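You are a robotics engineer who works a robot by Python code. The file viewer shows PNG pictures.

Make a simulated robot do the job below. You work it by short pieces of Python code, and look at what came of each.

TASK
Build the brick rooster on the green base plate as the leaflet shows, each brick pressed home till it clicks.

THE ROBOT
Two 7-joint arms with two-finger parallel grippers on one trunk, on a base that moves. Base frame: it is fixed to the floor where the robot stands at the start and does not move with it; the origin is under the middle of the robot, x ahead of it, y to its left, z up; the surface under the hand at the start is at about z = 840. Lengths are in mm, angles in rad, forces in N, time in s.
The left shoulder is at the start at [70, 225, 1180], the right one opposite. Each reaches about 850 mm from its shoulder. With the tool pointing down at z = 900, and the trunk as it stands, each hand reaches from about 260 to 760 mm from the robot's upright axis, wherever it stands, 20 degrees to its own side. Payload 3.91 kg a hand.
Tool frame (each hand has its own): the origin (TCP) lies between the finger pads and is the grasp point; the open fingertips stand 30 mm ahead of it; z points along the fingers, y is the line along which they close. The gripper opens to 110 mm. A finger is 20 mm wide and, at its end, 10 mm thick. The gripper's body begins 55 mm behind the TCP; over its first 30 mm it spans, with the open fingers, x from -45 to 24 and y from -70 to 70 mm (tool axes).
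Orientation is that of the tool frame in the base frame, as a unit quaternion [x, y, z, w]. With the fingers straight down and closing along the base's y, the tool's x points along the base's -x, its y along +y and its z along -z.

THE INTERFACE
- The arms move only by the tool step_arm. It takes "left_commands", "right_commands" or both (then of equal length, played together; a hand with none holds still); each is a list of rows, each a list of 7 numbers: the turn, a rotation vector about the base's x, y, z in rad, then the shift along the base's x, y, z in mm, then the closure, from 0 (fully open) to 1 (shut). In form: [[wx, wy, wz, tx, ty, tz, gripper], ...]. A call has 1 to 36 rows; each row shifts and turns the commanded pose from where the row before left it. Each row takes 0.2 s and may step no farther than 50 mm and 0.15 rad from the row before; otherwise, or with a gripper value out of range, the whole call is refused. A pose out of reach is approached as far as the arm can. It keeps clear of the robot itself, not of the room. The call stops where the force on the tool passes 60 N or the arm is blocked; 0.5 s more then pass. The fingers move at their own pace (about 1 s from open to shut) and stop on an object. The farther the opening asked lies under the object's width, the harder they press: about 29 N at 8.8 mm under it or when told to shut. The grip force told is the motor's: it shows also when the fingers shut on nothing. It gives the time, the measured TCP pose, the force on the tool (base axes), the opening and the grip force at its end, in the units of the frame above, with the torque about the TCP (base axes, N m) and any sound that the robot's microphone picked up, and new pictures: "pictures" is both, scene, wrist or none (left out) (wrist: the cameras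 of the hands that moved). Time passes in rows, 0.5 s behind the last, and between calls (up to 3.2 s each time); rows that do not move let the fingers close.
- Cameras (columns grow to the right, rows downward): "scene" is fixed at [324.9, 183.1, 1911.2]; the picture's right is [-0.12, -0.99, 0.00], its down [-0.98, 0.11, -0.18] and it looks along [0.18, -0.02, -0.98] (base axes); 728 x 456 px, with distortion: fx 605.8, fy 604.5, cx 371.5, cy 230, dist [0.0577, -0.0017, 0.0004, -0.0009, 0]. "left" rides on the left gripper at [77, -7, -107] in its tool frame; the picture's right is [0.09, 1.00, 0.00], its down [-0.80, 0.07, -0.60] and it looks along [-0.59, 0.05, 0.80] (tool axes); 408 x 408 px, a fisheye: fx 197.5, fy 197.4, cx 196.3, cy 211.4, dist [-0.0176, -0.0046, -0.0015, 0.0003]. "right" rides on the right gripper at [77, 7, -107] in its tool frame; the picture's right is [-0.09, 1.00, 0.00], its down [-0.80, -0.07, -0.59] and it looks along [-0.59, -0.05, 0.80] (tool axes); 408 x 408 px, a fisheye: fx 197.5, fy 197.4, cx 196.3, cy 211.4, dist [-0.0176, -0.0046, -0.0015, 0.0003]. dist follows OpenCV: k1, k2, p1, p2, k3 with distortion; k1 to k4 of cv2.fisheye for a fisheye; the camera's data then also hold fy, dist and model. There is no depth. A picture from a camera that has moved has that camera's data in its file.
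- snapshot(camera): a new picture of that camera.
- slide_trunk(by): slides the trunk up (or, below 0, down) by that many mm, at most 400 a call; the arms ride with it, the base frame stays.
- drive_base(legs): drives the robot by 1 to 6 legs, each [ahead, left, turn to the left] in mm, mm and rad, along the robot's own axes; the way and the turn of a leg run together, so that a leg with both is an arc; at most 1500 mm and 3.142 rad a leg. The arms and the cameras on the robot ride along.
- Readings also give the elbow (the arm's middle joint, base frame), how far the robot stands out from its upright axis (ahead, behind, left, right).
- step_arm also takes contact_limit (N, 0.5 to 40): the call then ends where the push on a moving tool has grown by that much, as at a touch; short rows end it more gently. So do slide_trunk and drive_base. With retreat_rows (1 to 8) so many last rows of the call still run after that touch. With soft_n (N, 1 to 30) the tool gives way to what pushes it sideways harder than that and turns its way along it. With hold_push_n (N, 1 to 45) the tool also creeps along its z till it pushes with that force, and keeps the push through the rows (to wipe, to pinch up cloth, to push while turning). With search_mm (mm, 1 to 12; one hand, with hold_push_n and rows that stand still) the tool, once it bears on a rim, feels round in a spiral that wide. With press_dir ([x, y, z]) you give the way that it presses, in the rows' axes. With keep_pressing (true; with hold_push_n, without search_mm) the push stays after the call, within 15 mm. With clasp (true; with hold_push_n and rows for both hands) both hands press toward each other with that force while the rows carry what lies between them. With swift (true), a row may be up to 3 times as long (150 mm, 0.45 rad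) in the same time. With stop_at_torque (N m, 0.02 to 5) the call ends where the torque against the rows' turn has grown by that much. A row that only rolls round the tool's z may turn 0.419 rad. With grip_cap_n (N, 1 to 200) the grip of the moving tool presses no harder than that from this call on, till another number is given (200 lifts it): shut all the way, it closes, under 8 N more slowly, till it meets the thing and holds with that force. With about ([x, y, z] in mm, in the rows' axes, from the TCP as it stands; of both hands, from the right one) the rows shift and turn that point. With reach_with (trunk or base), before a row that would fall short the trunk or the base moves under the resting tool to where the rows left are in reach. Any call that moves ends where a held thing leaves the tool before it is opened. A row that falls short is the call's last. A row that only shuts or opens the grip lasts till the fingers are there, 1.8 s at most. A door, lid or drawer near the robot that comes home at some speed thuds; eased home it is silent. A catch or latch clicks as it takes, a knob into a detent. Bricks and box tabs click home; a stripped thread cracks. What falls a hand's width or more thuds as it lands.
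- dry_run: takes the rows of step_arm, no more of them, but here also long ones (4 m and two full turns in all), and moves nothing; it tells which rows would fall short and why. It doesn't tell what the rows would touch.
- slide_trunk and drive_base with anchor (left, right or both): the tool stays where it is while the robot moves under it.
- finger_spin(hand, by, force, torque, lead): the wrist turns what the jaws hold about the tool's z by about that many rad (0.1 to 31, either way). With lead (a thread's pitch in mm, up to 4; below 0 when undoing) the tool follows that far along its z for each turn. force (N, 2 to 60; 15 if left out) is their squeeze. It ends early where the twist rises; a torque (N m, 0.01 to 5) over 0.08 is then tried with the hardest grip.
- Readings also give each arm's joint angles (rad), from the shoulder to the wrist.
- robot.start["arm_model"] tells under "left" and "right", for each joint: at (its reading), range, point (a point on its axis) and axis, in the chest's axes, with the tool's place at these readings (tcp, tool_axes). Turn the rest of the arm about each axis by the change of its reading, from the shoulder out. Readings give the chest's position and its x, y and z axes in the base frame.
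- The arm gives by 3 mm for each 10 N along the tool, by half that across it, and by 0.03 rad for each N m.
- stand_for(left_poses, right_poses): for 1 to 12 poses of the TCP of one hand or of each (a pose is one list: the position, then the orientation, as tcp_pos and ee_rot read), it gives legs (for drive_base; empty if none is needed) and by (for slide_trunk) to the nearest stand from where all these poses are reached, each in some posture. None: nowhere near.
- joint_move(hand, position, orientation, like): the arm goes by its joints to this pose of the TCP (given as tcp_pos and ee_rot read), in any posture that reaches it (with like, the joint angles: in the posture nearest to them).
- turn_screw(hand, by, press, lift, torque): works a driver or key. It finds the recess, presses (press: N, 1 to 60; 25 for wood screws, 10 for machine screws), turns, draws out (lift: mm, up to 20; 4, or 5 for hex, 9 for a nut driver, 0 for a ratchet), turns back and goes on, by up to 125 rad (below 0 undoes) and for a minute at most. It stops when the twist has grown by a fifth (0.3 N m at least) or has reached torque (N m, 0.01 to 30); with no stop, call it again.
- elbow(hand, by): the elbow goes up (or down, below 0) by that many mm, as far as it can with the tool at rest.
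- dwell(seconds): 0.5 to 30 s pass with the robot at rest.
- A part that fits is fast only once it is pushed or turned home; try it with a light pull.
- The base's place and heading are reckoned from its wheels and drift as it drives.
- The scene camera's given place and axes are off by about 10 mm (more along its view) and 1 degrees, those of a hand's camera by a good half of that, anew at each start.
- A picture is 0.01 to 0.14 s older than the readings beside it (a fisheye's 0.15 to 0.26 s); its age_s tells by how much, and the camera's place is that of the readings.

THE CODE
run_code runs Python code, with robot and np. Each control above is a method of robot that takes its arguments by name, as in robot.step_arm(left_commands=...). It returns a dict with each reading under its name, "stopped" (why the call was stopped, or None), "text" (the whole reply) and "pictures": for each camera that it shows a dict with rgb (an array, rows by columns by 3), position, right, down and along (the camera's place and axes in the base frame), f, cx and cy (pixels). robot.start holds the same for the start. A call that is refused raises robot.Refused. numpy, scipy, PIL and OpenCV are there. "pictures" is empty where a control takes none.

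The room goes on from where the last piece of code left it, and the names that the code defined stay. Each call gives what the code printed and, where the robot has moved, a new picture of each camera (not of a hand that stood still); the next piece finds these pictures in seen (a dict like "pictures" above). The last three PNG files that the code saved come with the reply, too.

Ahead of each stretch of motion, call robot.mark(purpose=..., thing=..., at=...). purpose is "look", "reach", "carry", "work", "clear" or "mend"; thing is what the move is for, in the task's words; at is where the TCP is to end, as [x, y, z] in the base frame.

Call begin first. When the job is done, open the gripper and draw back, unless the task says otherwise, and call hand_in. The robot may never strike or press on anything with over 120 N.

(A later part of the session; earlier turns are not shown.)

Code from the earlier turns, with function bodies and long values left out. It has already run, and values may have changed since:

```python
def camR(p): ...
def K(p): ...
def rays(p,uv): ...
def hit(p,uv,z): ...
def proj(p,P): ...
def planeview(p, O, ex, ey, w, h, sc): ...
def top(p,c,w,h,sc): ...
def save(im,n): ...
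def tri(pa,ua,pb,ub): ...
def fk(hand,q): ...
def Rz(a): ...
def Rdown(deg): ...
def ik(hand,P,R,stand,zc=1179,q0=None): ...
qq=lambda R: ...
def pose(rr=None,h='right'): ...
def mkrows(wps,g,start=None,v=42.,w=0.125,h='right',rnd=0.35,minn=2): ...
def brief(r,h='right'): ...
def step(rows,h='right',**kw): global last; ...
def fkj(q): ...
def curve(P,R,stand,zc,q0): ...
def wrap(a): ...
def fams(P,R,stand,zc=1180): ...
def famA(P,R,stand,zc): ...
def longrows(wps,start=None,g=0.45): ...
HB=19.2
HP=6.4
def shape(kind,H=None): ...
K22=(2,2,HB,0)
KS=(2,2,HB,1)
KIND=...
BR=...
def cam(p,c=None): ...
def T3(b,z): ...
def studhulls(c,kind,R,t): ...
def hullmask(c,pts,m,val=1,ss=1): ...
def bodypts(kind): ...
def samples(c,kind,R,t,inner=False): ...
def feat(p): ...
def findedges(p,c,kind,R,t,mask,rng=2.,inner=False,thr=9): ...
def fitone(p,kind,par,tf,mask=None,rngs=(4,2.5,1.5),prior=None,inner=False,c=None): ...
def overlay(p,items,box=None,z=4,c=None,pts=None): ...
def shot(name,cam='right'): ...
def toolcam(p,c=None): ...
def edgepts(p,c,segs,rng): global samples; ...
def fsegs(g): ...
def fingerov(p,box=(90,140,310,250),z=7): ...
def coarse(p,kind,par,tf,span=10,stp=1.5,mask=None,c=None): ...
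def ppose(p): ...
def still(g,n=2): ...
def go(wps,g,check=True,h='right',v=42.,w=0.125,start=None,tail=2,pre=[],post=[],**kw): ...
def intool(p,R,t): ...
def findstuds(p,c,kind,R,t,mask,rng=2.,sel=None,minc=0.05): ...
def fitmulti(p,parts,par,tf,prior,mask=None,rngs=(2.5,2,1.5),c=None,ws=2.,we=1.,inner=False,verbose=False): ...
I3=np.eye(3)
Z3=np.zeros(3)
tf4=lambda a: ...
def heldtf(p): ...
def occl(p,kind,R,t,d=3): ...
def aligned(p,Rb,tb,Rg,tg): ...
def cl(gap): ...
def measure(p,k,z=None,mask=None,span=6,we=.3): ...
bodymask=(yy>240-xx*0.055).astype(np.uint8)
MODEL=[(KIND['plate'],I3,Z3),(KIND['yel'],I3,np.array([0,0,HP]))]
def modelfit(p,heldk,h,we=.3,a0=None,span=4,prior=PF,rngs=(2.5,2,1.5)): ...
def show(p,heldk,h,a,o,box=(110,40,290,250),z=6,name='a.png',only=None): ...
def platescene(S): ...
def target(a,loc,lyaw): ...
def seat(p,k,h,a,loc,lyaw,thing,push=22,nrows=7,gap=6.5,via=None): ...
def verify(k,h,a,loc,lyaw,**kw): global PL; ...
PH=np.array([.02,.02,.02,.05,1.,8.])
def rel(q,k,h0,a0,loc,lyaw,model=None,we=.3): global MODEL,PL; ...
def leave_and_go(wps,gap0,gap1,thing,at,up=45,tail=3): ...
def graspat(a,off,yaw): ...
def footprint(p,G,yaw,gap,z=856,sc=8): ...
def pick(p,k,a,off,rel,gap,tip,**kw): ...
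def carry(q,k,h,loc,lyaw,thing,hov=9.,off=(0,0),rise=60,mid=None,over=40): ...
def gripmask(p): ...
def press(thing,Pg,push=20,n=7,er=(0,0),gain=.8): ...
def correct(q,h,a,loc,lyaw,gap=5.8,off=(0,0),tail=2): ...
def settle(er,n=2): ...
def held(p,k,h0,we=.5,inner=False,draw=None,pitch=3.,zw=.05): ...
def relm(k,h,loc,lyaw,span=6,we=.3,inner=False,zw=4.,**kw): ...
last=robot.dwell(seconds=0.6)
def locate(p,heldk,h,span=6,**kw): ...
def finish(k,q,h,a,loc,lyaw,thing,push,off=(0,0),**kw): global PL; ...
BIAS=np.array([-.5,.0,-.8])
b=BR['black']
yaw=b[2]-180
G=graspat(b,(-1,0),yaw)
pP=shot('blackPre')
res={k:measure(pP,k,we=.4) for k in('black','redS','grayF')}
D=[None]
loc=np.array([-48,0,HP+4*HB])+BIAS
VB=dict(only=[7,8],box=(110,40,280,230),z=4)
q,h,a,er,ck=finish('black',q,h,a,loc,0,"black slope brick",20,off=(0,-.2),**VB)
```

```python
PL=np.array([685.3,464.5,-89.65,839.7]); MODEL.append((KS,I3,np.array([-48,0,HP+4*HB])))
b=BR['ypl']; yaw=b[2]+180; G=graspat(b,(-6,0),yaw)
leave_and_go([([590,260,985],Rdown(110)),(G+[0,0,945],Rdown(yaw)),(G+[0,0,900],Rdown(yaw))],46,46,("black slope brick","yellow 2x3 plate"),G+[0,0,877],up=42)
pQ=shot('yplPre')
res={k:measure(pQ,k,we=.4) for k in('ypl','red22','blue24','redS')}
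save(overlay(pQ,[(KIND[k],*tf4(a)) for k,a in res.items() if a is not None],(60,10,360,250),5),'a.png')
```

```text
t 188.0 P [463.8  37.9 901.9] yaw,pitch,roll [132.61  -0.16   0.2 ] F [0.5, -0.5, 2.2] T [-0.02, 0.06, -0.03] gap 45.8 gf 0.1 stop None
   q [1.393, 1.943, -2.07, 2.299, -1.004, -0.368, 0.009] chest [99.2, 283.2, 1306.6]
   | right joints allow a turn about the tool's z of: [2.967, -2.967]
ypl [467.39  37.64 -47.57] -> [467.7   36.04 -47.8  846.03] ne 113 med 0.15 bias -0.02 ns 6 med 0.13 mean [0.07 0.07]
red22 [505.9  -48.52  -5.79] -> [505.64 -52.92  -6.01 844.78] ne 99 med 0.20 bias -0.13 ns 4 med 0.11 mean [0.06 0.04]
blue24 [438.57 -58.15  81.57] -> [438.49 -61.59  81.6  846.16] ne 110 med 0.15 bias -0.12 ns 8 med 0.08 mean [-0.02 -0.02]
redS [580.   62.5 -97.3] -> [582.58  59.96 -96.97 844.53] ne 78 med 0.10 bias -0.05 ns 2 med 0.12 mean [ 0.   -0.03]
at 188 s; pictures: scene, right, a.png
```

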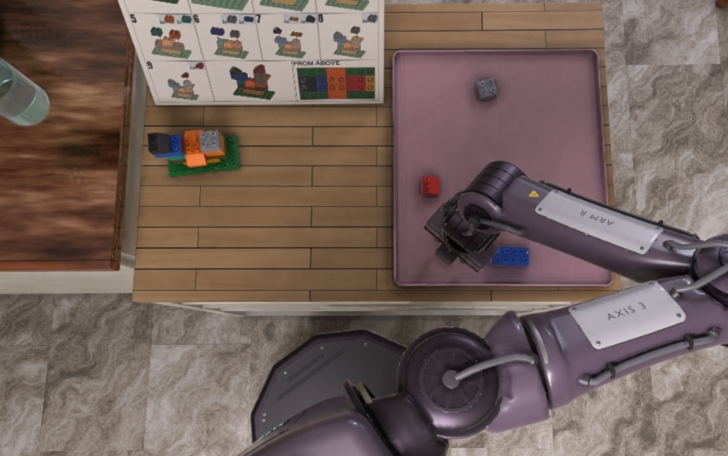

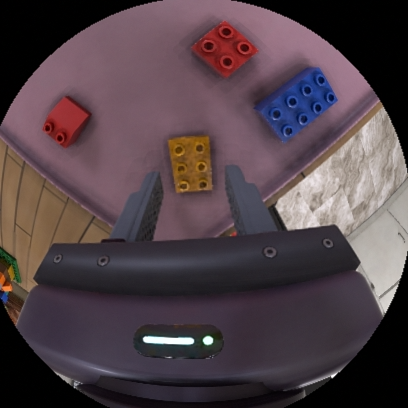

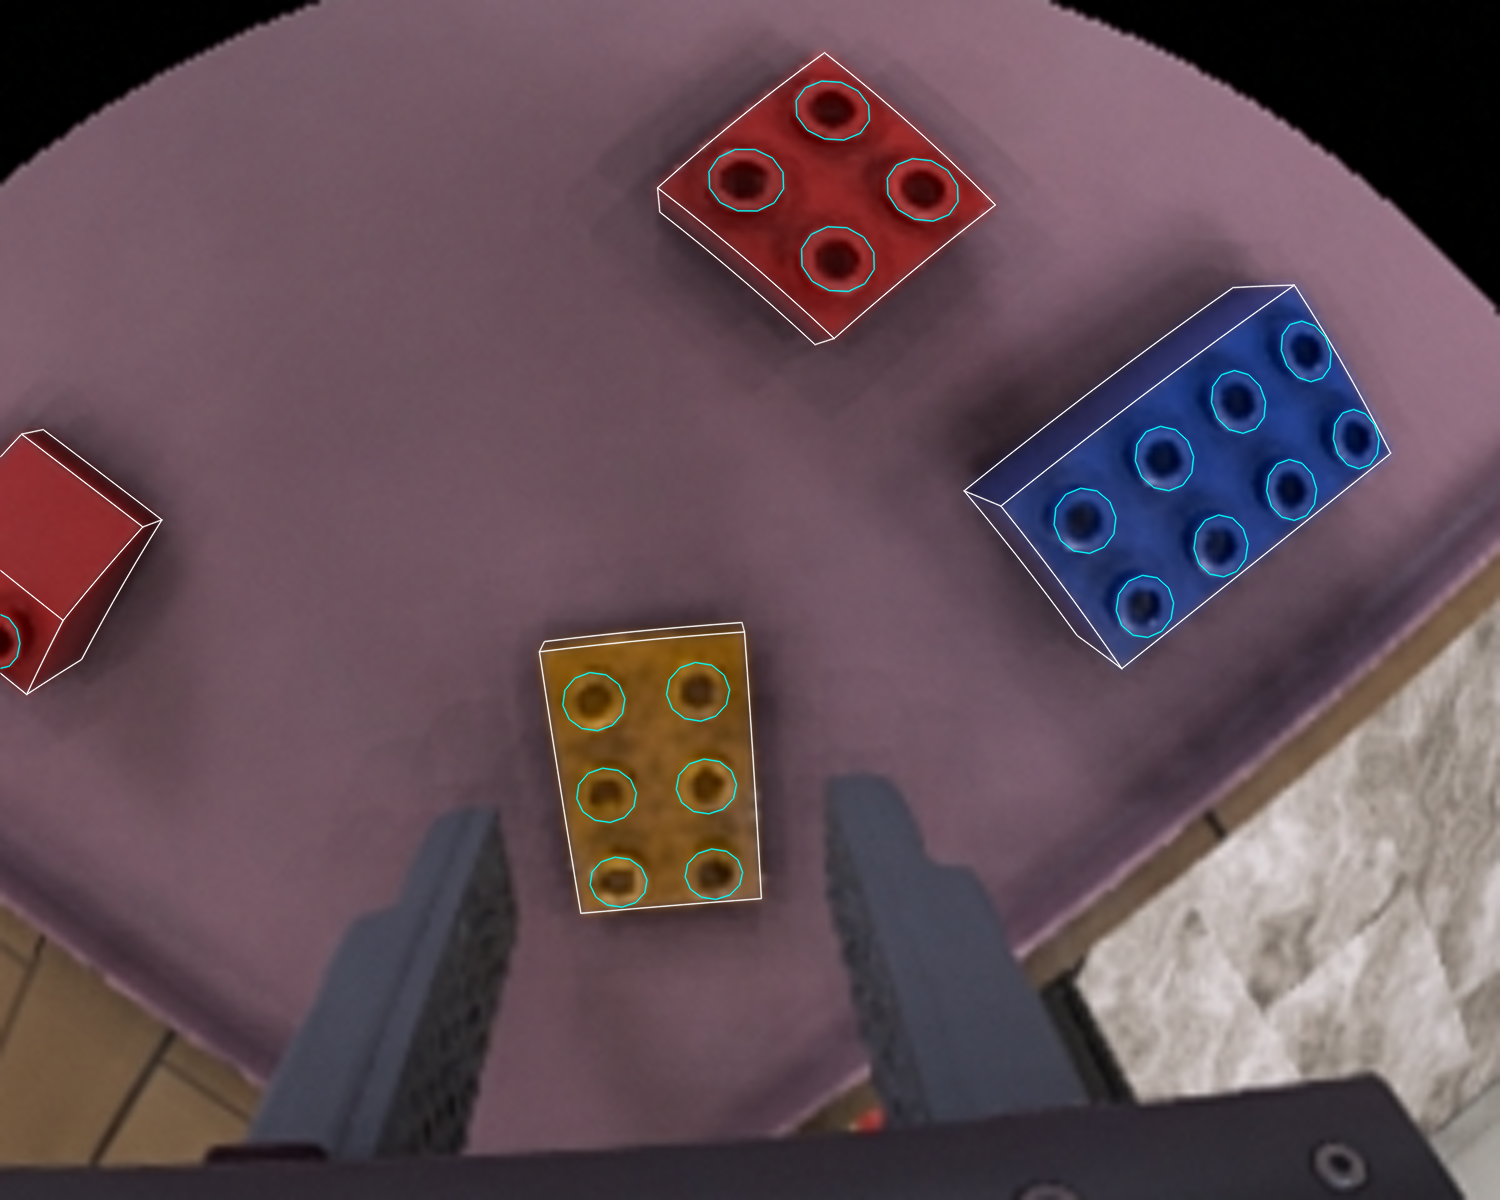

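```python
a=res['ypl']; a[3]=845.5; yaw=a[2]+180; G=graspat(a,(-6.5,0),yaw)+[0,0,a[3]+32]
go([(G,Rdown(yaw))],cl(46),start=ppose(pQ),v=10,tail=2)
q=shot('yplOpen'); BR['ypl']=list(a[:3])
zs=[measure(q,k,we=.4,span=5) for k in('ypl','red22','blue24')]
print(ppose(q)[0],[ppose(q)[0][2]-z_[3] for z_ in zs],intool(q,*tf4(zs[0])))
```

```text
t 190.0 P [461.   42.8 877.2] yaw,pitch,roll [131.99   0.26   0.01] F [-0.5, -2.1, 5.4] T [0.06, -0.05, 0.02] gap 45.4 gf 0.1 stop None
   q [1.389, 1.862, -2.176, 2.248, -0.883, -0.415, 0.007] chest [99.8, 281.6, 1306.9]
   | right joints allow a turn about the tool's z of: [3.142, -2.967]
ypl [467.7   36.04 -47.8 ] -> [467.8   36.3  -47.84 845.05] ne 130 med 0.17 bias -0.02 ns 6 med 0.09 mean [0.04 0.1 ]
red22 [505.9  -48.52  -5.79] -> [505.89 -52.78  -6.08 844.8 ] ne 91 med 0.17 bias -0.05 ns 3 med 0.09 mean [ 0.05 -0.02]
blue24 [438.57 -58.15  81.57] -> [438.65 -61.56  81.49 845.52] ne 112 med 0.13 bias -0.11 ns 7 med 0.04 mean [-0.02 -0.04]
[461.99  42.76 875.9 ] [np.float64(30.8423903405685), np.float64(31.0989893351242), np.float64(30.381641983117788)] (array([ 8.53, -0.02, 30.89]), array([-179.84,    0.3 ,    0.05]))
at 190 s; pictures: scene, right
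```

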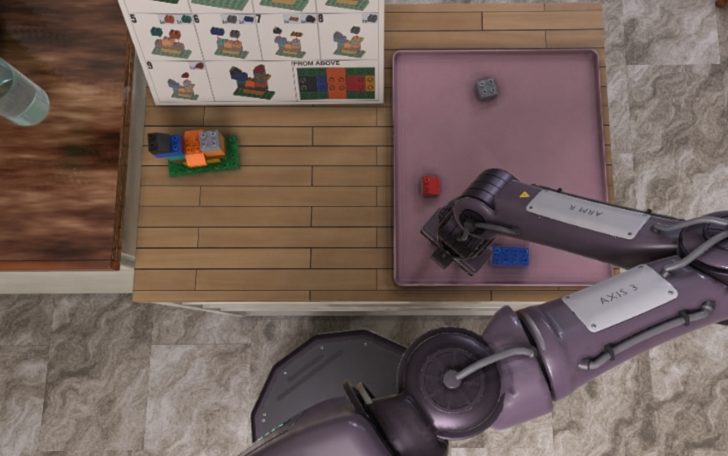

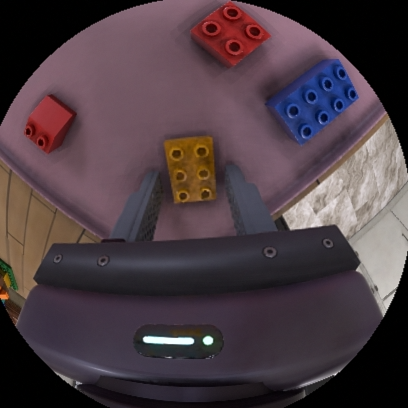

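```python
step([[0,0,0,0,0,3.1,cl(46)]]+still(cl(46),1)+still(1,1))
q=shot('yplGrip'); D=[None]; h=held(q,'ypl',[8.5,0,180,32.3,0,0],we=.4,draw=D); save(D[1],'b.png')
zs=[measure(q,k,we=.4,span=5) for k in('red22','blue24')]; print([ppose(q)[0][2]-z_[3] for z_ in zs])
```

```text
t 191.4 P [461.9  45.4 878.4] yaw,pitch,roll [131.99   0.15   0.06] F [-0.4, 0.4, 1.4] T [-0.04, -0.05, 0.02] gap 31.1 gf 29.2 stop None
   q [1.388, 1.862, -2.169, 2.253, -0.894, -0.414, 0.016] chest [100.2, 281.8, 1306.8]
   | right joints allow a turn about the tool's z of: [2.967, -2.967]
held [  9.57  -0.04 179.67  32.85   0.07  -0.  ] ne 125 med 0.28 bias -0.06 ns 6 med 0.26 mean [0.01 0.31]
red22 [505.9  -48.52  -5.79] -> [506.94 -52.81  -6.08 845.66] ne 92 med 0.20 bias -0.07 ns 3 med 0.11 mean [-0.05 -0.03]
blue24 [438.57 -58.15  81.57] -> [439.68 -61.64  81.59 846.28] ne 118 med 0.14 bias -0.09 ns 7 med 0.05 mean [-0.03 -0.04]
[np.float64(32.72711741680371), np.float64(32.10722724787138)]
at 191 s; pictures: scene, right, b.png
```

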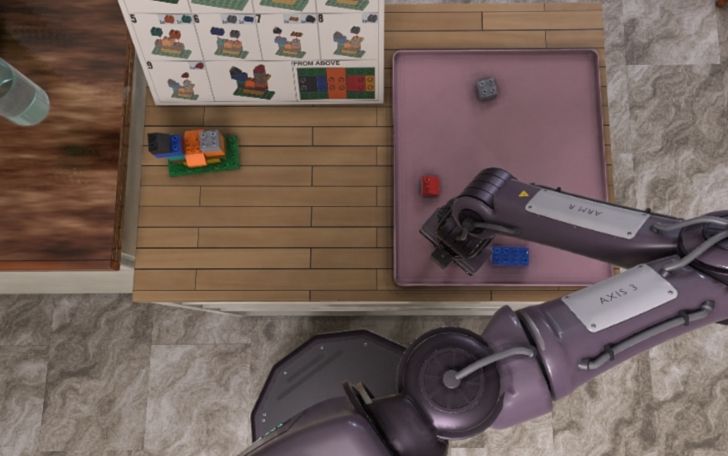

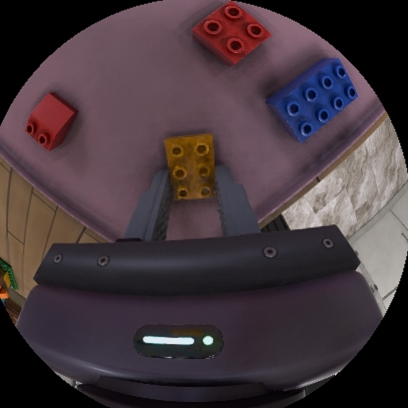

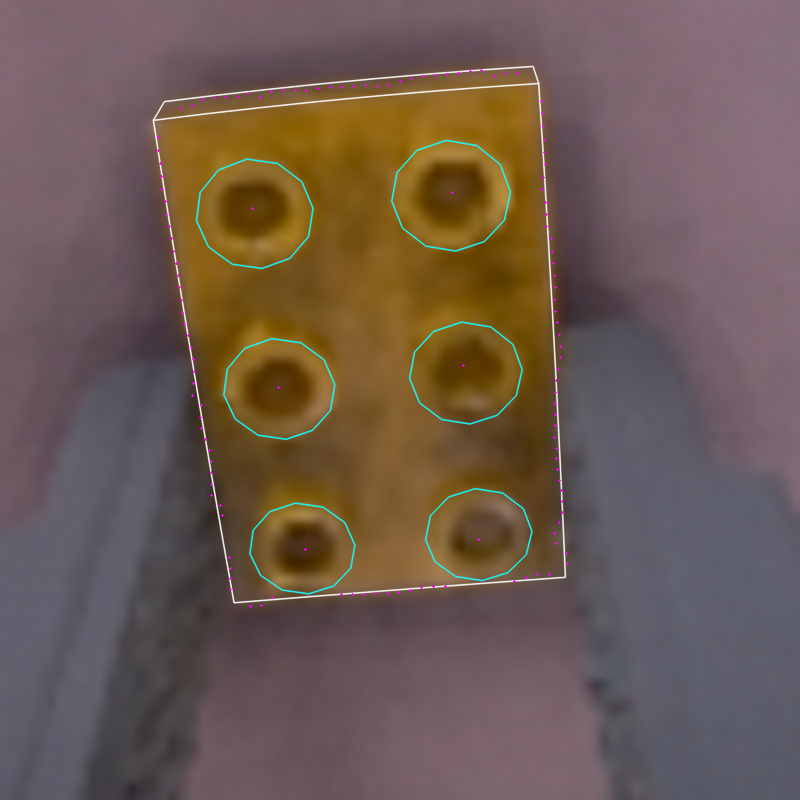

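```python
h[3]=32.6
loc=np.array([40,0,HP+4*HB])+BIAS
carry(q,'ypl',h,loc,0,"yellow 2x3 plate",hov=9.5,rise=70,over=32,mid=[([580,240,975],Rdown(110))])
VB=dict(only=[0,3,4,7],box=(110,95,280,245),z=4)
q,h,a,er=relm('ypl',h,loc,0,zw=1.,**VB)
```

```text
t 195.9 P [683.9 436.5 964.5] yaw,pitch,roll [90.65 -0.24 -0.08] F [-0.3, -0.6, 0.2] T [0.04, 0.01, 0.0] gap 31.1 gf 29.4 stop None
   q [1.632, 0.379, -1.977, 1.164, -1.229, 0.199, 1.318] chest [101.9, 285.3, 1307.1]
   | right joints allow a turn about the tool's z of: [1.745, -4.538]
held [  9.68   0.22 179.37  32.49   0.03   0.  ] ne 126 med 0.24 bias -0.03 ns 6 med 0.18 mean [-0.05 -0.02]
model [688.52 464.1  -89.85 840.51] ne 153 med 0.34 bias -0.33 ns 4 med 0.17 mean [-0.08  0.18]
model [688.52 464.09 -89.85 840.56] ne 154 med 0.35 bias -0.32 ns 4 med 0.17 mean [-0.08  0.17]
== brick minus target in plate frame [-2.47 -3.32  9.03] [-0.1   0.25  0.17]
at 196 s; pictures: scene, right, a.png
```

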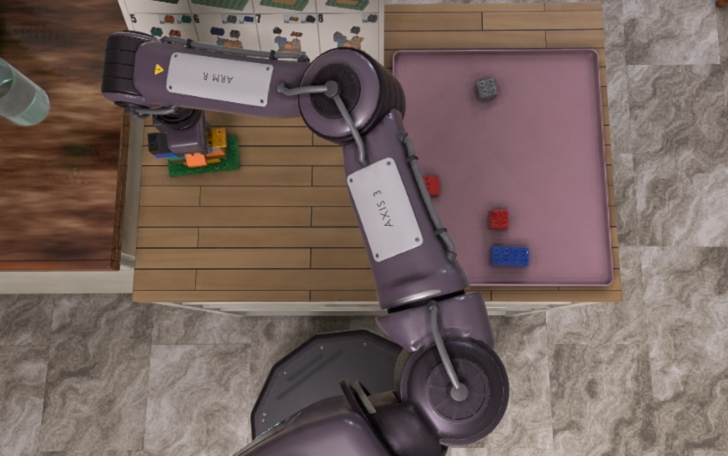

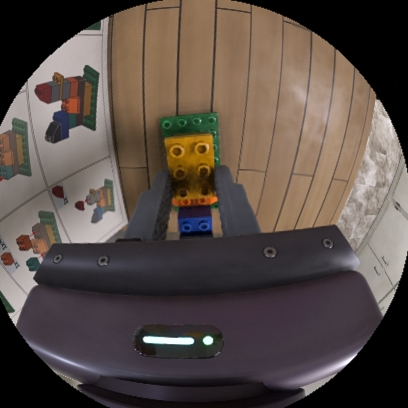

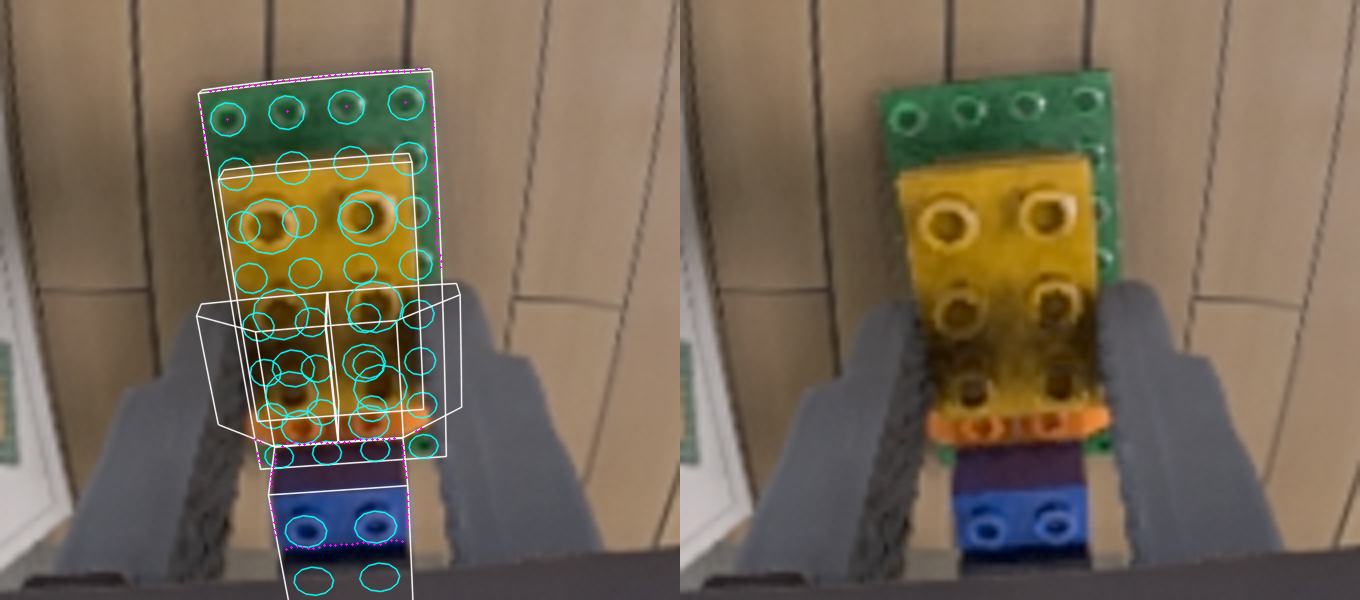

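```python
q,h,a,er,ck=finish('ypl',q,h,a,loc,0,"yellow 2x3 plate",21,off=(-.8,-.2),**VB); print(ck)
```

```text
shift [ 3.13 -1.66 -2.83] turn [0. 0. 0.]
t 196.8 P [687.9 435.4 960.8] yaw,pitch,roll [90.65 -0.24 -0.08] F [-0.4, -0.9, 0.4] T [0.01, 0.01, 0.04] gap 31.1 gf 29.1 stop None
   q [1.627, 0.377, -1.981, 1.15, -1.223, 0.201, 1.307] chest [102.0, 285.2, 1307.1]
   | right joints allow a turn about the tool's z of: [1.745, -4.538]
held [  9.72   0.2  179.4   32.47   0.02   0.  ] ne 126 med 0.23 bias 0.09 ns 6 med 0.14 mean [-0.04 -0.03]
model [687.29 464.68 -89.87 839.92] ne 132 med 0.29 bias -0.28 ns 4 med 0.06 mean [-0.04  0.27]
model [687.27 464.68 -89.85 839.91] ne 131 med 0.30 bias -0.29 ns 4 med 0.06 mean [-0.04  0.27]
== brick minus target in plate frame [0.02 0.36 6.77] [-0.02  0.31  0.13]
t 198.4 P [688.9 433.4 958.8] yaw,pitch,roll [90.65 -0.08 -0.24] F [-1.0, -4.7, 19.9] T [-0.15, 0.1, 0.05] gap 31.1 gf 28.7 stop None
   q [1.614, 0.363, -1.984, 1.117, -1.223, 0.206, 1.295] chest [96.8, 284.2, 1307.3]
   | right joints allow a turn about the tool's z of: [1.92, -4.538]
held [  9.63   0.13 179.45  32.44  -0.     0.  ] ne 123 med 0.30 bias 0.21 ns 6 med 0.12 mean [-0.03 -0.04]
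model [687.67 464.87 -89.89 839.5 ] ne 128 med 0.25 bias -0.22 ns 4 med 0.06 mean [-0.03  0.15]
model [687.68 464.88 -89.9  839.45] ne 128 med 0.25 bias -0.21 ns 4 med 0.07 mean [-0.03  0.15]
== brick minus target in plate frame [0.53 1.16 4.83] [-0.04  0.08  0.19]
False
at 198 s; pictures: scene, right, a.png
```

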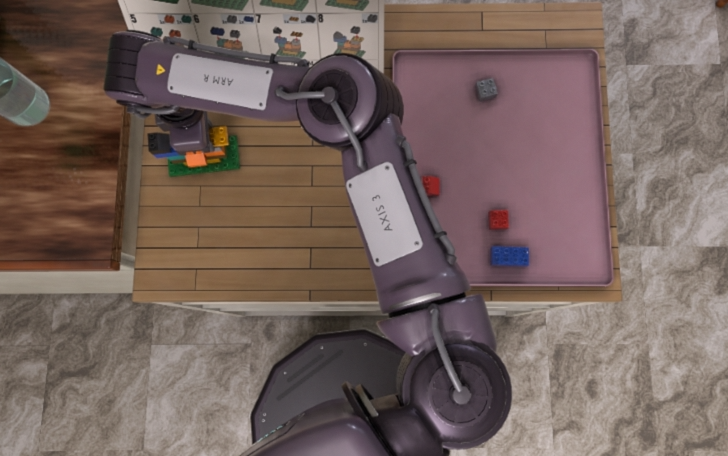

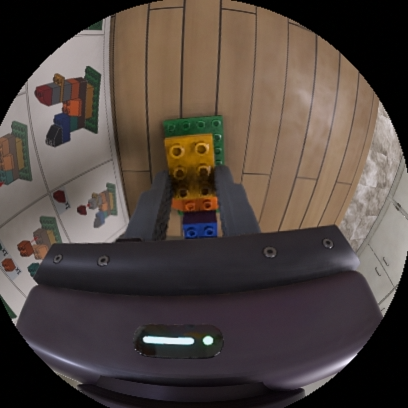

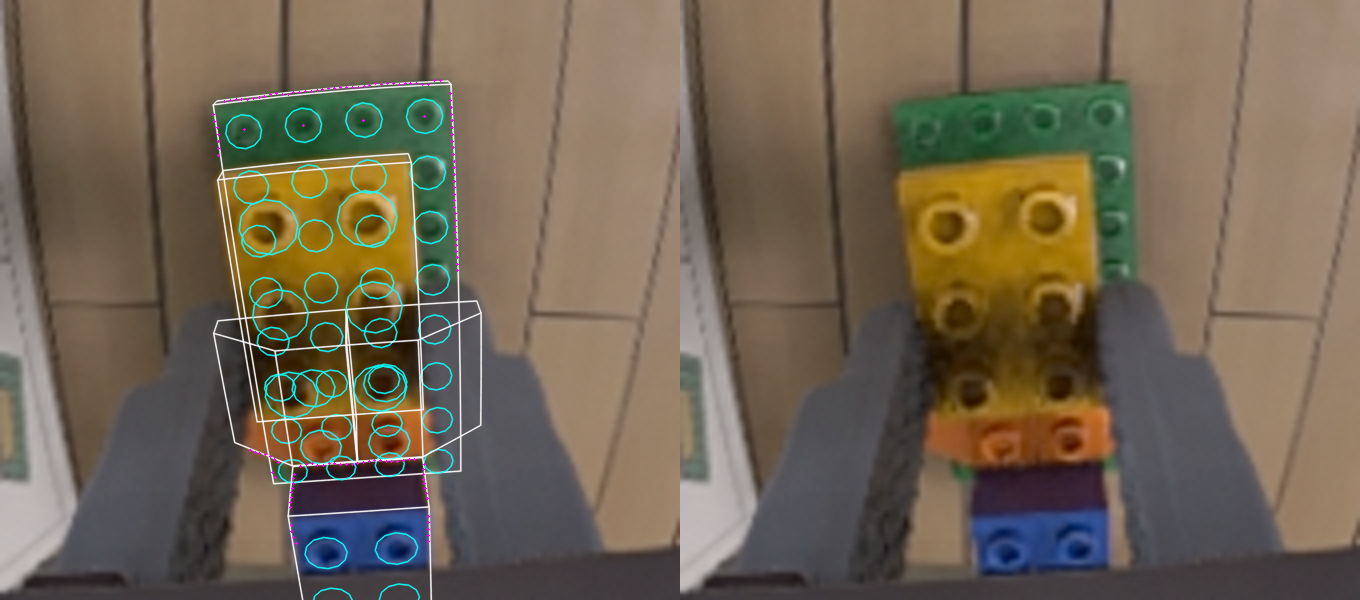

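```python
robot.mark(purpose="mend",thing="yellow 2x3 plate",at=[687.7,434.5,957.5])
step([[0,0,0,0,0,7,1],[0,0,0,-.5,.1,0,1],[0,0,0,-.5,.1,0,1]]+still(1,1),hold_push_n=3)
q,h,a,er=relm('ypl',h,loc,0,span=2,**VB); PL=a.copy()
if np.hypot(*er[:2])<.7 or er[2]<3.7:
    r=press("yellow 2x3 plate",[687.7,434.5,954.5],22,n=7)
    q,h,a,er=relm('ypl',h,loc,0,span=2,**VB); PL=a.copy()
```

```text
t 199.6 P [686.7 434.4 959.2] yaw,pitch,roll [90.65 -0.16 -0.  ] F [0.0, -0.3, 0.2] T [0.0, 0.0, -0.04] gap 31.1 gf 28.8 stop None
   q [1.618, 0.377, -1.976, 1.148, -1.225, 0.194, 1.307] chest [100.1, 285.1, 1308.1]
   | right joints allow a turn about the tool's z of: [1.745, -4.538]
held [  9.64   0.11 179.36  32.43  -0.02   0.  ] ne 122 med 0.25 bias 0.16 ns 6 med 0.11 mean [-0.03 -0.07]
model [687.73 464.68 -90.15 839.69] ne 129 med 0.19 bias -0.10 ns 4 med 0.06 mean [-0.02  0.04]
model [687.73 464.68 -90.15 839.67] ne 129 med 0.19 bias -0.09 ns 4 med 0.06 mean [-0.02  0.04]
== brick minus target in plate frame [ 0.16 -0.52  4.56] [0.16 0.18 0.2 ]
t 201.2 P [687.3 435.3 954.5] yaw,pitch,roll [90.49 -0.16 -0.49] F [-1.0, -3.9, 21.5] T [-0.12, 0.06, -0.04] gap 31.1 gf 28.6 stop None
   q [1.604, 0.363, -1.977, 1.119, -1.216, 0.192, 1.295] chest [97.8, 283.5, 1308.0]
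   | right joints allow a turn about the tool's z of: [1.92, -4.538]
   | heard: click
held [  9.67   0.15 179.57  32.41  -0.03   0.  ] ne 127 med 0.28 bias 0.18 ns 6 med 0.12 mean [-0.04 -0.09]
model [686.36 463.54 -90.28 839.38] ne 126 med 0.25 bias -0.17 ns 4 med 0.08 mean [-0.03  0.07]
model [686.36 463.55 -90.28 839.34] ne 126 med 0.25 bias -0.17 ns 4 med 0.08 mean [-0.02  0.07]
== brick minus target in plate frame [-0.46  0.07  0.15] [0.4  0.17 0.39]
at 201 s; pictures: scene, right, a.png
```

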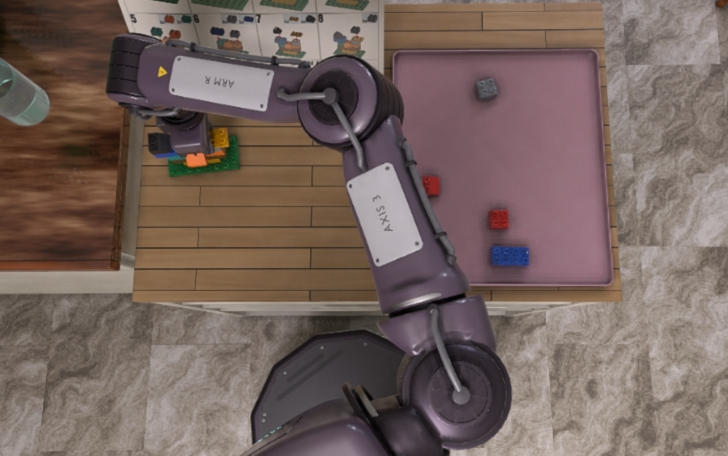

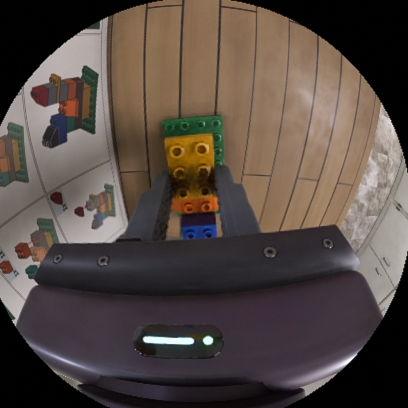

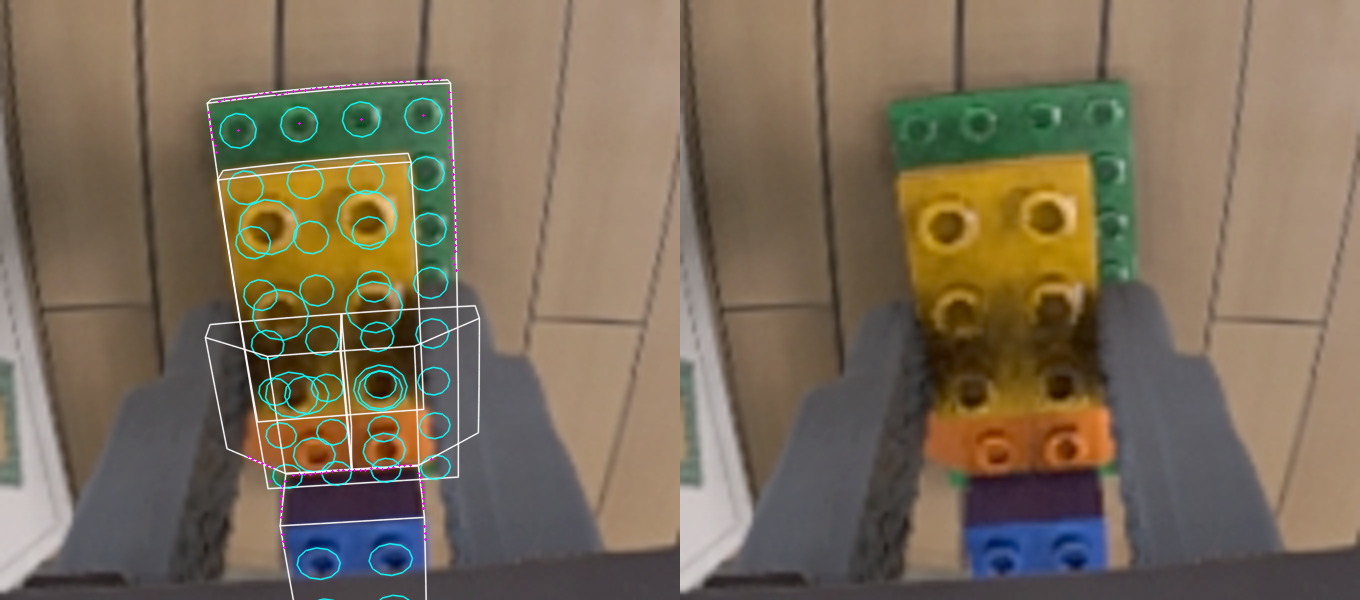

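```python
PL=np.array([687.,464.2,-90.1,839.7]); MODEL.append((KIND['ypl'],I3,np.array([40,0,HP+4*HB])))
BIAS=np.array([-.65,.0,-.8])
BR['grayF']=[750.7,-65,7.3]
b=BR['grayF']; yaw=b[2]+90; G=graspat(b,(0,0),yaw)
leave_and_go([([705,130,975],Rdown(95)),(G+[0,0,950],Rdown(yaw)),(G+[0,0,915],Rdown(yaw))],46,48,("yellow 2x3 plate","second grey 2x2 brick"),G+[0,0,880],up=32)
pR=shot('grayFPre')
a=measure(pR,'grayF',we=.4); assert np.hypot(*(a[:2]-b[:2]))<4.5 and abs(a[3]-845)<2.5
a[3]=.5*(a[3]+845.3)
q,h=pick(pR,'grayF',a,(0,0),90,48,5)
assert 28<last['right_finger_gap']<33 and abs(last['right_ft_force'][2])<4
print('floor says',ppose(q)[0][2]-845.2,last['right_tcp_pos'][2]-845.2)
D=[None]; h=held(q,'grayF',h,we=.4,draw=D); save(D[1],'b.png')
loc=np.array([32,0,2*HP+4*HB])+BIAS
carry(q,'grayF',h,loc,90,"second grey 2x2 brick",hov=9.5,off=(.5,1.),rise=65,over=32,mid=[([700,150,980],Rdown(94))])
VB=dict(only=[7,9,10],box=(110,95,280,245),z=4)
q,h,a,er=relm('grayF',h,loc,90,zw=.5,**VB)
```

```text
t 206.5 P [748.2 -67.7 914.9] yaw,pitch,roll [97.86 -0.19  0.47] F [-0.1, 0.3, 0.0] T [-0.03, 0.01, -0.02] gap 48.0 gf 0.1 stop None
   q [1.546, 1.347, -2.066, 1.094, -1.101, 0.229, 0.188] chest [101.0, 281.5, 1312.4]
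   | right joints allow a turn about the tool's z of: [2.793, -3.316]
grayF [750.7 -65.    7.3] -> [751.8  -64.54   7.73 845.58] ne 57 med 0.23 bias -0.11 ns 4 med 0.06 mean [ 0.05 -0.02]
t 208.6 P [751.  -61.9 880.4] yaw,pitch,roll [97.7  -0.15 -0.17] F [-0.4, 0.3, -0.1] T [-0.03, 0.0, 0.02] gap 30.7 gf 28.7 stop None
   q [1.435, 1.292, -2.066, 1.049, -0.986, 0.262, 0.234] chest [101.0, 281.6, 1312.4]
   | right joints allow a turn about the tool's z of: [2.967, -3.316]
held [  0.96   0.04 -89.5   35.13   0.     0.01] ne 83 med 0.19 bias -0.05 ns 4 med 0.37 mean [-0.02 -0.06]
floor says 36.28425221047462 35.19999999999993
held [  1.04   0.05 -89.34  35.02   0.     0.01] ne 83 med 0.21 bias -0.09 ns 4 med 0.36 mean [-0.02 -0.07]
t 213.5 P [691.3 430.6 970.5] yaw,pitch,roll [89.35  0.    0.16] F [-0.4, -1.2, -1.3] T [0.0, -0.03, -0.03] gap 30.7 gf 29.3 stop None
   q [1.616, 0.384, -1.941, 1.133, -1.262, 0.183, 1.304] chest [100.7, 284.4, 1312.3]
   | right joints allow a turn about the tool's z of: [1.745, -4.538]
held [  1.42  -0.02 -90.92  34.25  -0.02   0.  ] ne 90 med 0.19 bias -0.05 ns 4 med 0.33 mean [-0.22  0.02]
model [687.35 463.27 -90.01 840.11] ne 160 med 0.28 bias -0.23 ns 6 med 0.21 mean [-0.06  0.2 ]
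model [687.35 463.26 -90.01 840.14] ne 161 med 0.28 bias -0.23 ns 6 med 0.20 mean [-0.07  0.2 ]
== brick minus target in plate frame [1.8  2.5  9.21] [-1.63 -0.01  0.01]
at 214 s; pictures: scene, right, b.png, a.png
```

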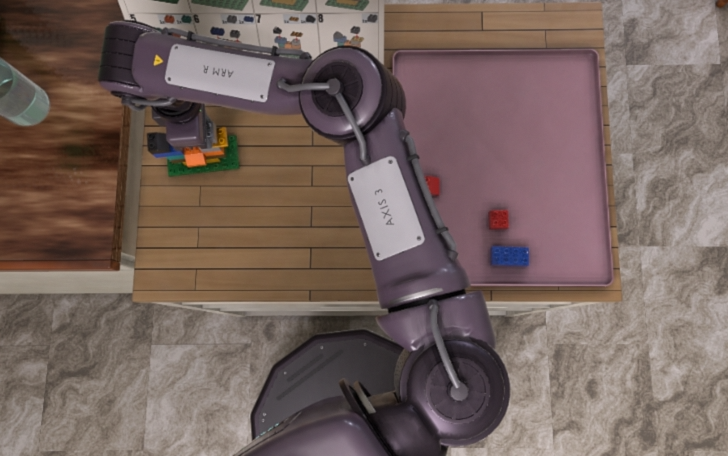

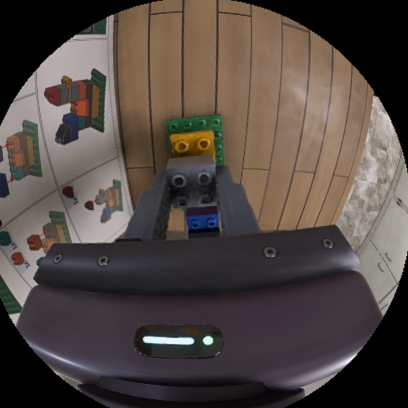

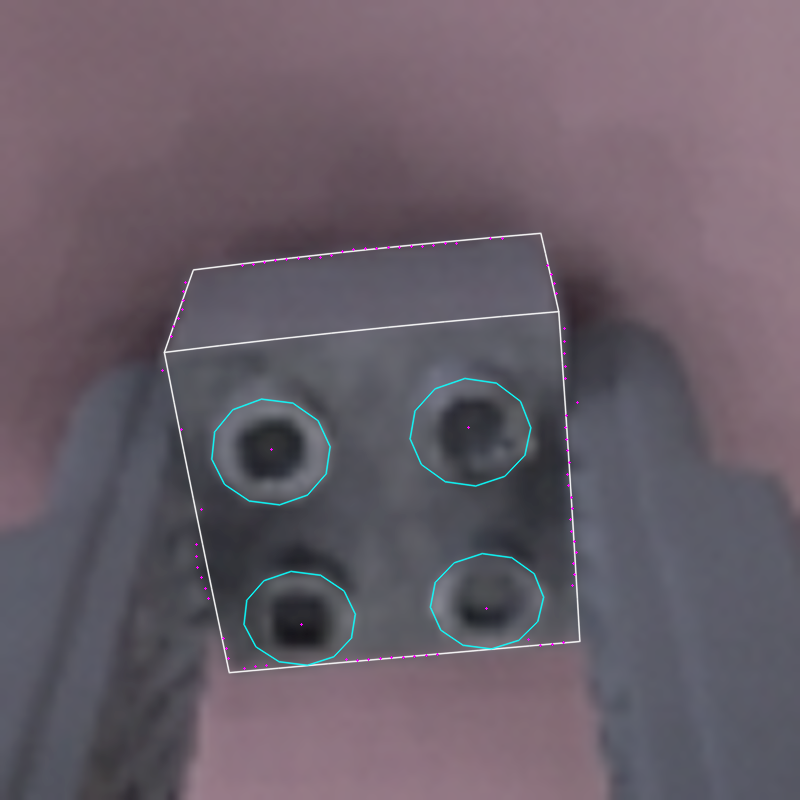

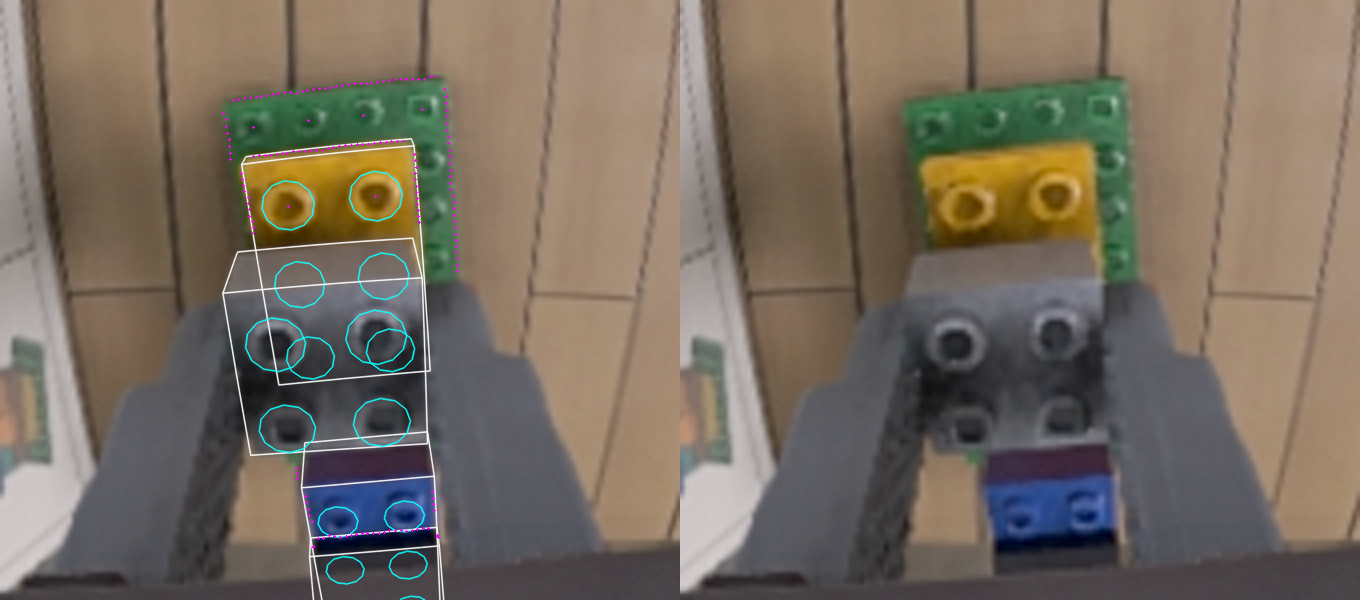

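```python
def held(p,k,h0,we=.5,inner=False,draw=None,pitch=3.,zw=.05):
    pr=PH.copy(); pr[4]=pitch; pr[3]=zw; pr[2]=2.; pr[1]=1.5
    y0=np.round(h0[2]/90)*90-.15; h0=np.array([h0[0],.12,y0,h0[3],0,0])
    h,o=fitmulti(p,[(KIND[k],I3,Z3,None)],h0,heldtf(p),pr,mask=bodymask,we=we,rngs=(3,2,1.5),inner=inner)
    h,o=fitmulti(p,[(KIND[k],I3,Z3,None)],[h[0],.12,y0,h[3] if zw<1 else h0[3],0,0],heldtf(p),pr,mask=bodymask,we=we,rngs=(2.5,2,1.5),inner=inner)
    print('held',h,o['txt'])
    if draw: 
        im=overlay(p,[(KIND[k],*heldtf(p)(h))],(145,125,245,225),8,pts=np.r_[o['UE'],o['US']]); draw.append((255*(im/255.)**.75).astype(np.uint8))
    return h
def finish(k,q,h,a,loc,lyaw,thing,push,off=(0,0),**kw):
    global PL
    PL=a.copy(); dr=np.array([.3,.4,0])
    Pg=correct(q,h,a,loc,lyaw,off=np.array(off)-dr[:2],gap=5.8)
    q,h,a,er=relm(k,h,loc,lyaw,span=2,**kw); PL=a.copy()
    if np.hypot(*er[:2])>2.4: return q,h,a,er,False
    if np.hypot(*(er+dr)[:2])>0.45:
        settle(er+dr*.7,1); q,h,a,er=relm(k,h,loc,lyaw,span=2,**kw); PL=a.copy()
        if np.hypot(*er[:2])>0.75 and er[2]>3.8: return q,h,a,er,False
    r=press(thing,Pg,push,n=7); ck='click' in r['text']
    q,h,a,er=relm(k,h,loc,lyaw,span=2,**kw); PL=a.copy()
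    return q,h,a,er,ck
h[3]=34.8
q,h,a,er=relm('grayF',h,loc,90,**VB)
q,h,a,er,ck=finish('grayF',q,h,a,loc,90,"second grey 2x2 brick",23,off=(-.7,0),**VB); print(ck)
```

```text
held [  1.19   0.1  -90.17  34.79  -0.01   0.  ] ne 83 med 0.18 bias 0.07 ns 4 med 0.46 mean [ 0.   -0.09]
model [687.37 463.27 -90.02 840.1 ] ne 160 med 0.27 bias -0.23 ns 6 med 0.20 mean [-0.07  0.2 ]
model [687.37 463.26 -90.02 840.13] ne 161 med 0.26 bias -0.23 ns 6 med 0.20 mean [-0.07  0.2 ]
== brick minus target in plate frame [1.57 2.38 8.69] [-0.86 -0.    0.01]
shift [-2.8   2.57 -2.89] turn [0.   0.   0.86]
t 214.4 P [688.3 435.1 967.5] yaw,pitch,roll [89.84  0.08 -0.08] F [-0.1, 0.3, -0.3] T [0.0, -0.04, -0.02] gap 30.7 gf 29.2 stop None
   q [1.611, 0.375, -1.941, 1.131, -1.26, 0.18, 1.302] chest [100.7, 284.4, 1312.3]
   | right joints allow a turn about the tool's z of: [1.745, -4.538]
held [  1.17   0.12 -90.15  34.78   0.     0.  ] ne 88 med 0.15 bias 0.03 ns 4 med 0.46 mean [ 0.01 -0.13]
model [688.23 465.63 -89.88 839.93] ne 162 med 0.25 bias -0.08 ns 3 med 0.09 mean [-0.15  0.18]
model [688.26 465.52 -89.94 840.04] ne 163 med 0.28 bias -0.12 ns 5 med 0.20 mean [-0.09  0.31]
== brick minus target in plate frame [0.48 0.08 4.76] [-0.38  0.01 -0.24]
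t 215.2 P [686.8 436.3 965.7] yaw,pitch,roll [89.84  0.08 -0.08] F [0.2, -1.1, 2.2] T [-0.01, 0.0, 0.02] gap 30.7 gf 28.8 stop None
   q [1.606, 0.372, -1.941, 1.127, -1.257, 0.178, 1.304] chest [100.2, 284.0, 1312.4]
   | right joints allow a turn about the tool's z of: [1.745, -4.538]
held [  1.17   0.12 -90.17  34.76   0.     0.  ] ne 88 med 0.14 bias 0.04 ns 4 med 0.43 mean [-0.02 -0.11]
model [688.92 465.52 -90.4  839.97] ne 163 med 0.23 bias -0.17 ns 6 med 0.27 mean [-0.13  0.29]
model [688.95 465.52 -90.44 839.97] ne 162 med 0.21 bias -0.17 ns 6 med 0.28 mean [-0.12  0.28]
== brick minus target in plate frame [-0.11 -0.03  3.02] [-0.07 -0.09 -0.04]
t 216.8 P [687.9 434.3 963.3] yaw,pitch,roll [89.84  0.16 -0.16] F [-0.3, -4.8, 22.7] T [-0.2, 0.2, 0.04] gap 30.7 gf 29.2 stop None
   q [1.593, 0.356, -1.944, 1.096, -1.255, 0.182, 1.29] chest [97.4, 283.7, 1312.1]
   | right joints allow a turn about the tool's z of: [1.745, -4.538]
   | heard: click
held [  1.09   0.11 -90.22  34.75   0.01   0.  ] ne 88 med 0.24 bias 0.05 ns 4 med 0.50 mean [-0.09 -0.12]
model [686.6  465.61 -90.49 839.95] ne 151 med 0.28 bias -0.17 ns 6 med 0.14 mean [-0.    0.11]
model [686.6  465.61 -90.49 839.95] ne 151 med 0.28 bias -0.17 ns 6 med 0.14 mean [-0.    0.11]
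== brick minus target in plate frame [-0.17  0.05 -0.34] [-0.05  0.02 -0.25]
True
at 217 s; pictures: scene, right, a.png
```

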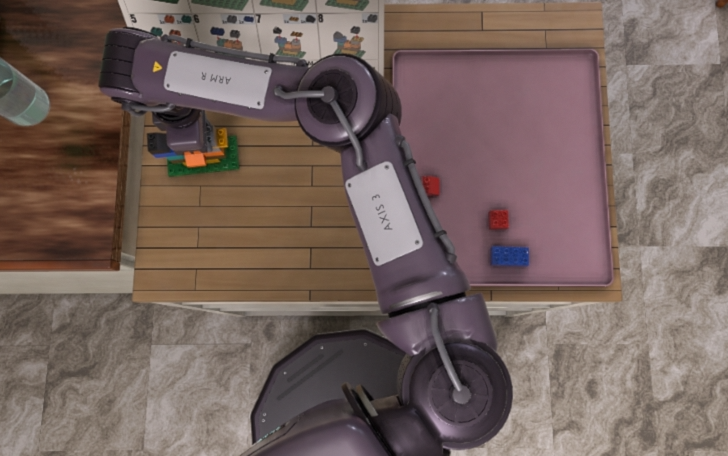

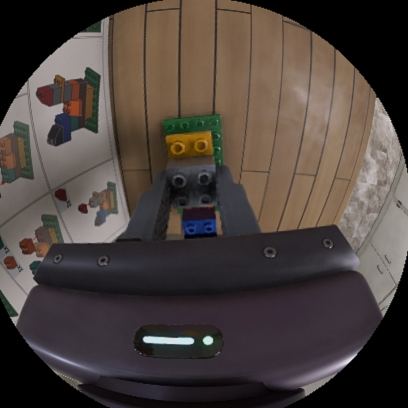

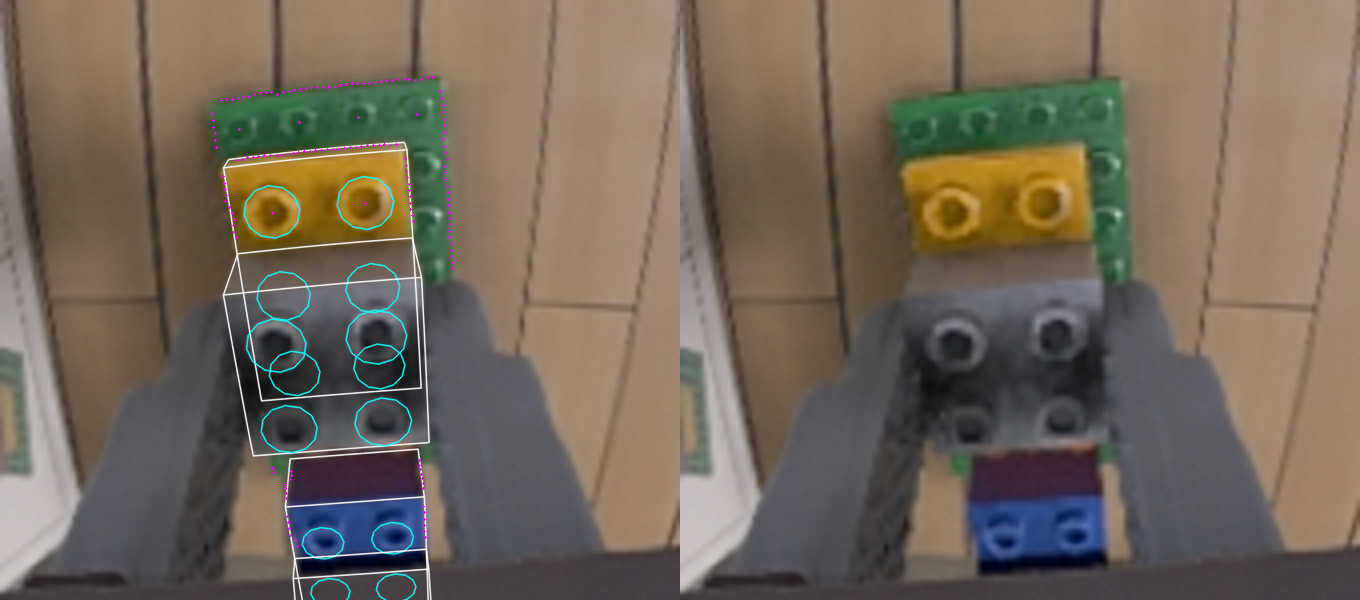

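```python
PL=np.array([687.6,465.3,-90.45,839.8]); MODEL.append((K22,I3,np.array([32,0,2*HP+4*HB])))
BR['redS']=[580.8,61.5,-97.2]
b=BR['redS']; yaw=b[2]+180; G=graspat(b,(-1,0),yaw)
leave_and_go([(G+[0,0,960],Rdown(yaw)),(G+[0,0,915],Rdown(yaw))],46,48,("second grey 2x2 brick","red slope brick"),G+[0,0,879],up=42)
pS=shot('redPre')
a=measure(pS,'redS',we=.4); assert np.hypot(*(a[:2]-b[:2]))<4.5 and abs(a[3]-845)<2.5
a[3]=.5*(a[3]+845.3)
q,h=pick(pS,'redS',a,(-1,0),180,48,4.5)
assert 28<last['right_finger_gap']<33 and abs(last['right_ft_force'][2])<4
print('floor says',ppose(q)[0][2]-845.2,last['right_tcp_pos'][2]-845.2)
D=[None]; h=held(q,'redS',h,we=.4,draw=D); save(D[1],'b.png')
BIAS=np.array([.4,0,-.8]); loc=np.array([32,0,2*HP+5*HB])+BIAS
carry(q,'redS',h,loc,180,"red slope brick",hov=9.5,rise=65,over=34,mid=[([630,245,995],Rdown(176))])
VB=dict(only=[7,9,10,11],box=(110,40,280,235),z=4)
q,h,a,er=relm('redS',h,loc,180,zw=.5,**VB)
```

```text
t 222.0 P [579.3  65.2 915. ] yaw,pitch,roll [83.1  -0.14  0.33] F [-0.2, 0.3, 0.8] T [0.0, 0.01, 0.0] gap 47.8 gf 0.0 stop None
   q [1.648, 1.639, -2.119, 1.995, -1.138, -0.187, 0.958] chest [100.7, 281.8, 1312.0]
   | right joints allow a turn about the tool's z of: [1.92, -3.84]
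redS [580.8  61.5 -97.2] -> [581.17  61.35 -97.79 844.29] ne 94 med 0.26 bias -0.10 ns 2 med 0.12 mean [-0.02 -0.3 ]
t 224.4 P [580.6  61.9 877.7] yaw,pitch,roll [81.89 -0.15  0.17] F [0.1, 0.1, 0.3] T [0.02, -0.03, -0.01] gap 30.4 gf 28.9 stop None
   q [1.564, 1.569, -2.173, 1.92, -0.99, -0.194, 0.953] chest [100.6, 281.8, 1312.0]
   | right joints allow a turn about the tool's z of: [1.92, -3.84]
held [   0.71    0.01 -179.98   33.4    -0.06    0.  ] ne 108 med 0.25 bias -0.07 ns 2 med 0.49 mean [-0.39 -0.49]
floor says 32.83425640310418 32.5
held [   0.76    0.04 -180.02   33.09   -0.05    0.  ] ne 108 med 0.31 bias -0.10 ns 2 med 0.30 mean [-0.37 -0.3 ]
t 232.3 P [687.9 431.8 991.5] yaw,pitch,roll [-90.32  -0.    -0.16] F [0.0, -0.1, 0.2] T [0.02, 0.01, 0.02] gap 30.4 gf 29.1 stop None
   q [1.775, 0.354, -2.159, 1.223, -1.138, 0.354, -1.724] chest [101.4, 285.5, 1310.7]
   | right joints allow a turn about the tool's z of: [4.887, -1.396]
held [   1.      0.12 -179.99   32.95   -0.05    0.01] ne 108 med 0.31 bias -0.19 ns 2 med 0.23 mean [-0.21 -0.23]
model [688.7  467.   -90.54 840.97] ne 350 med 0.30 bias -0.17 ns 6 med 0.13 mean [ 0.13 -0.01]
model [688.76 467.02 -90.47 840.9 ] ne 348 med 0.31 bias -0.19 ns 6 med 0.15 mean [0.08 0.04]
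== brick minus target in plate frame [2.91 0.16 9.95] [ 0.03 -0.15  0.32]
at 232 s; pictures: scene, right, b.png, a.png
```

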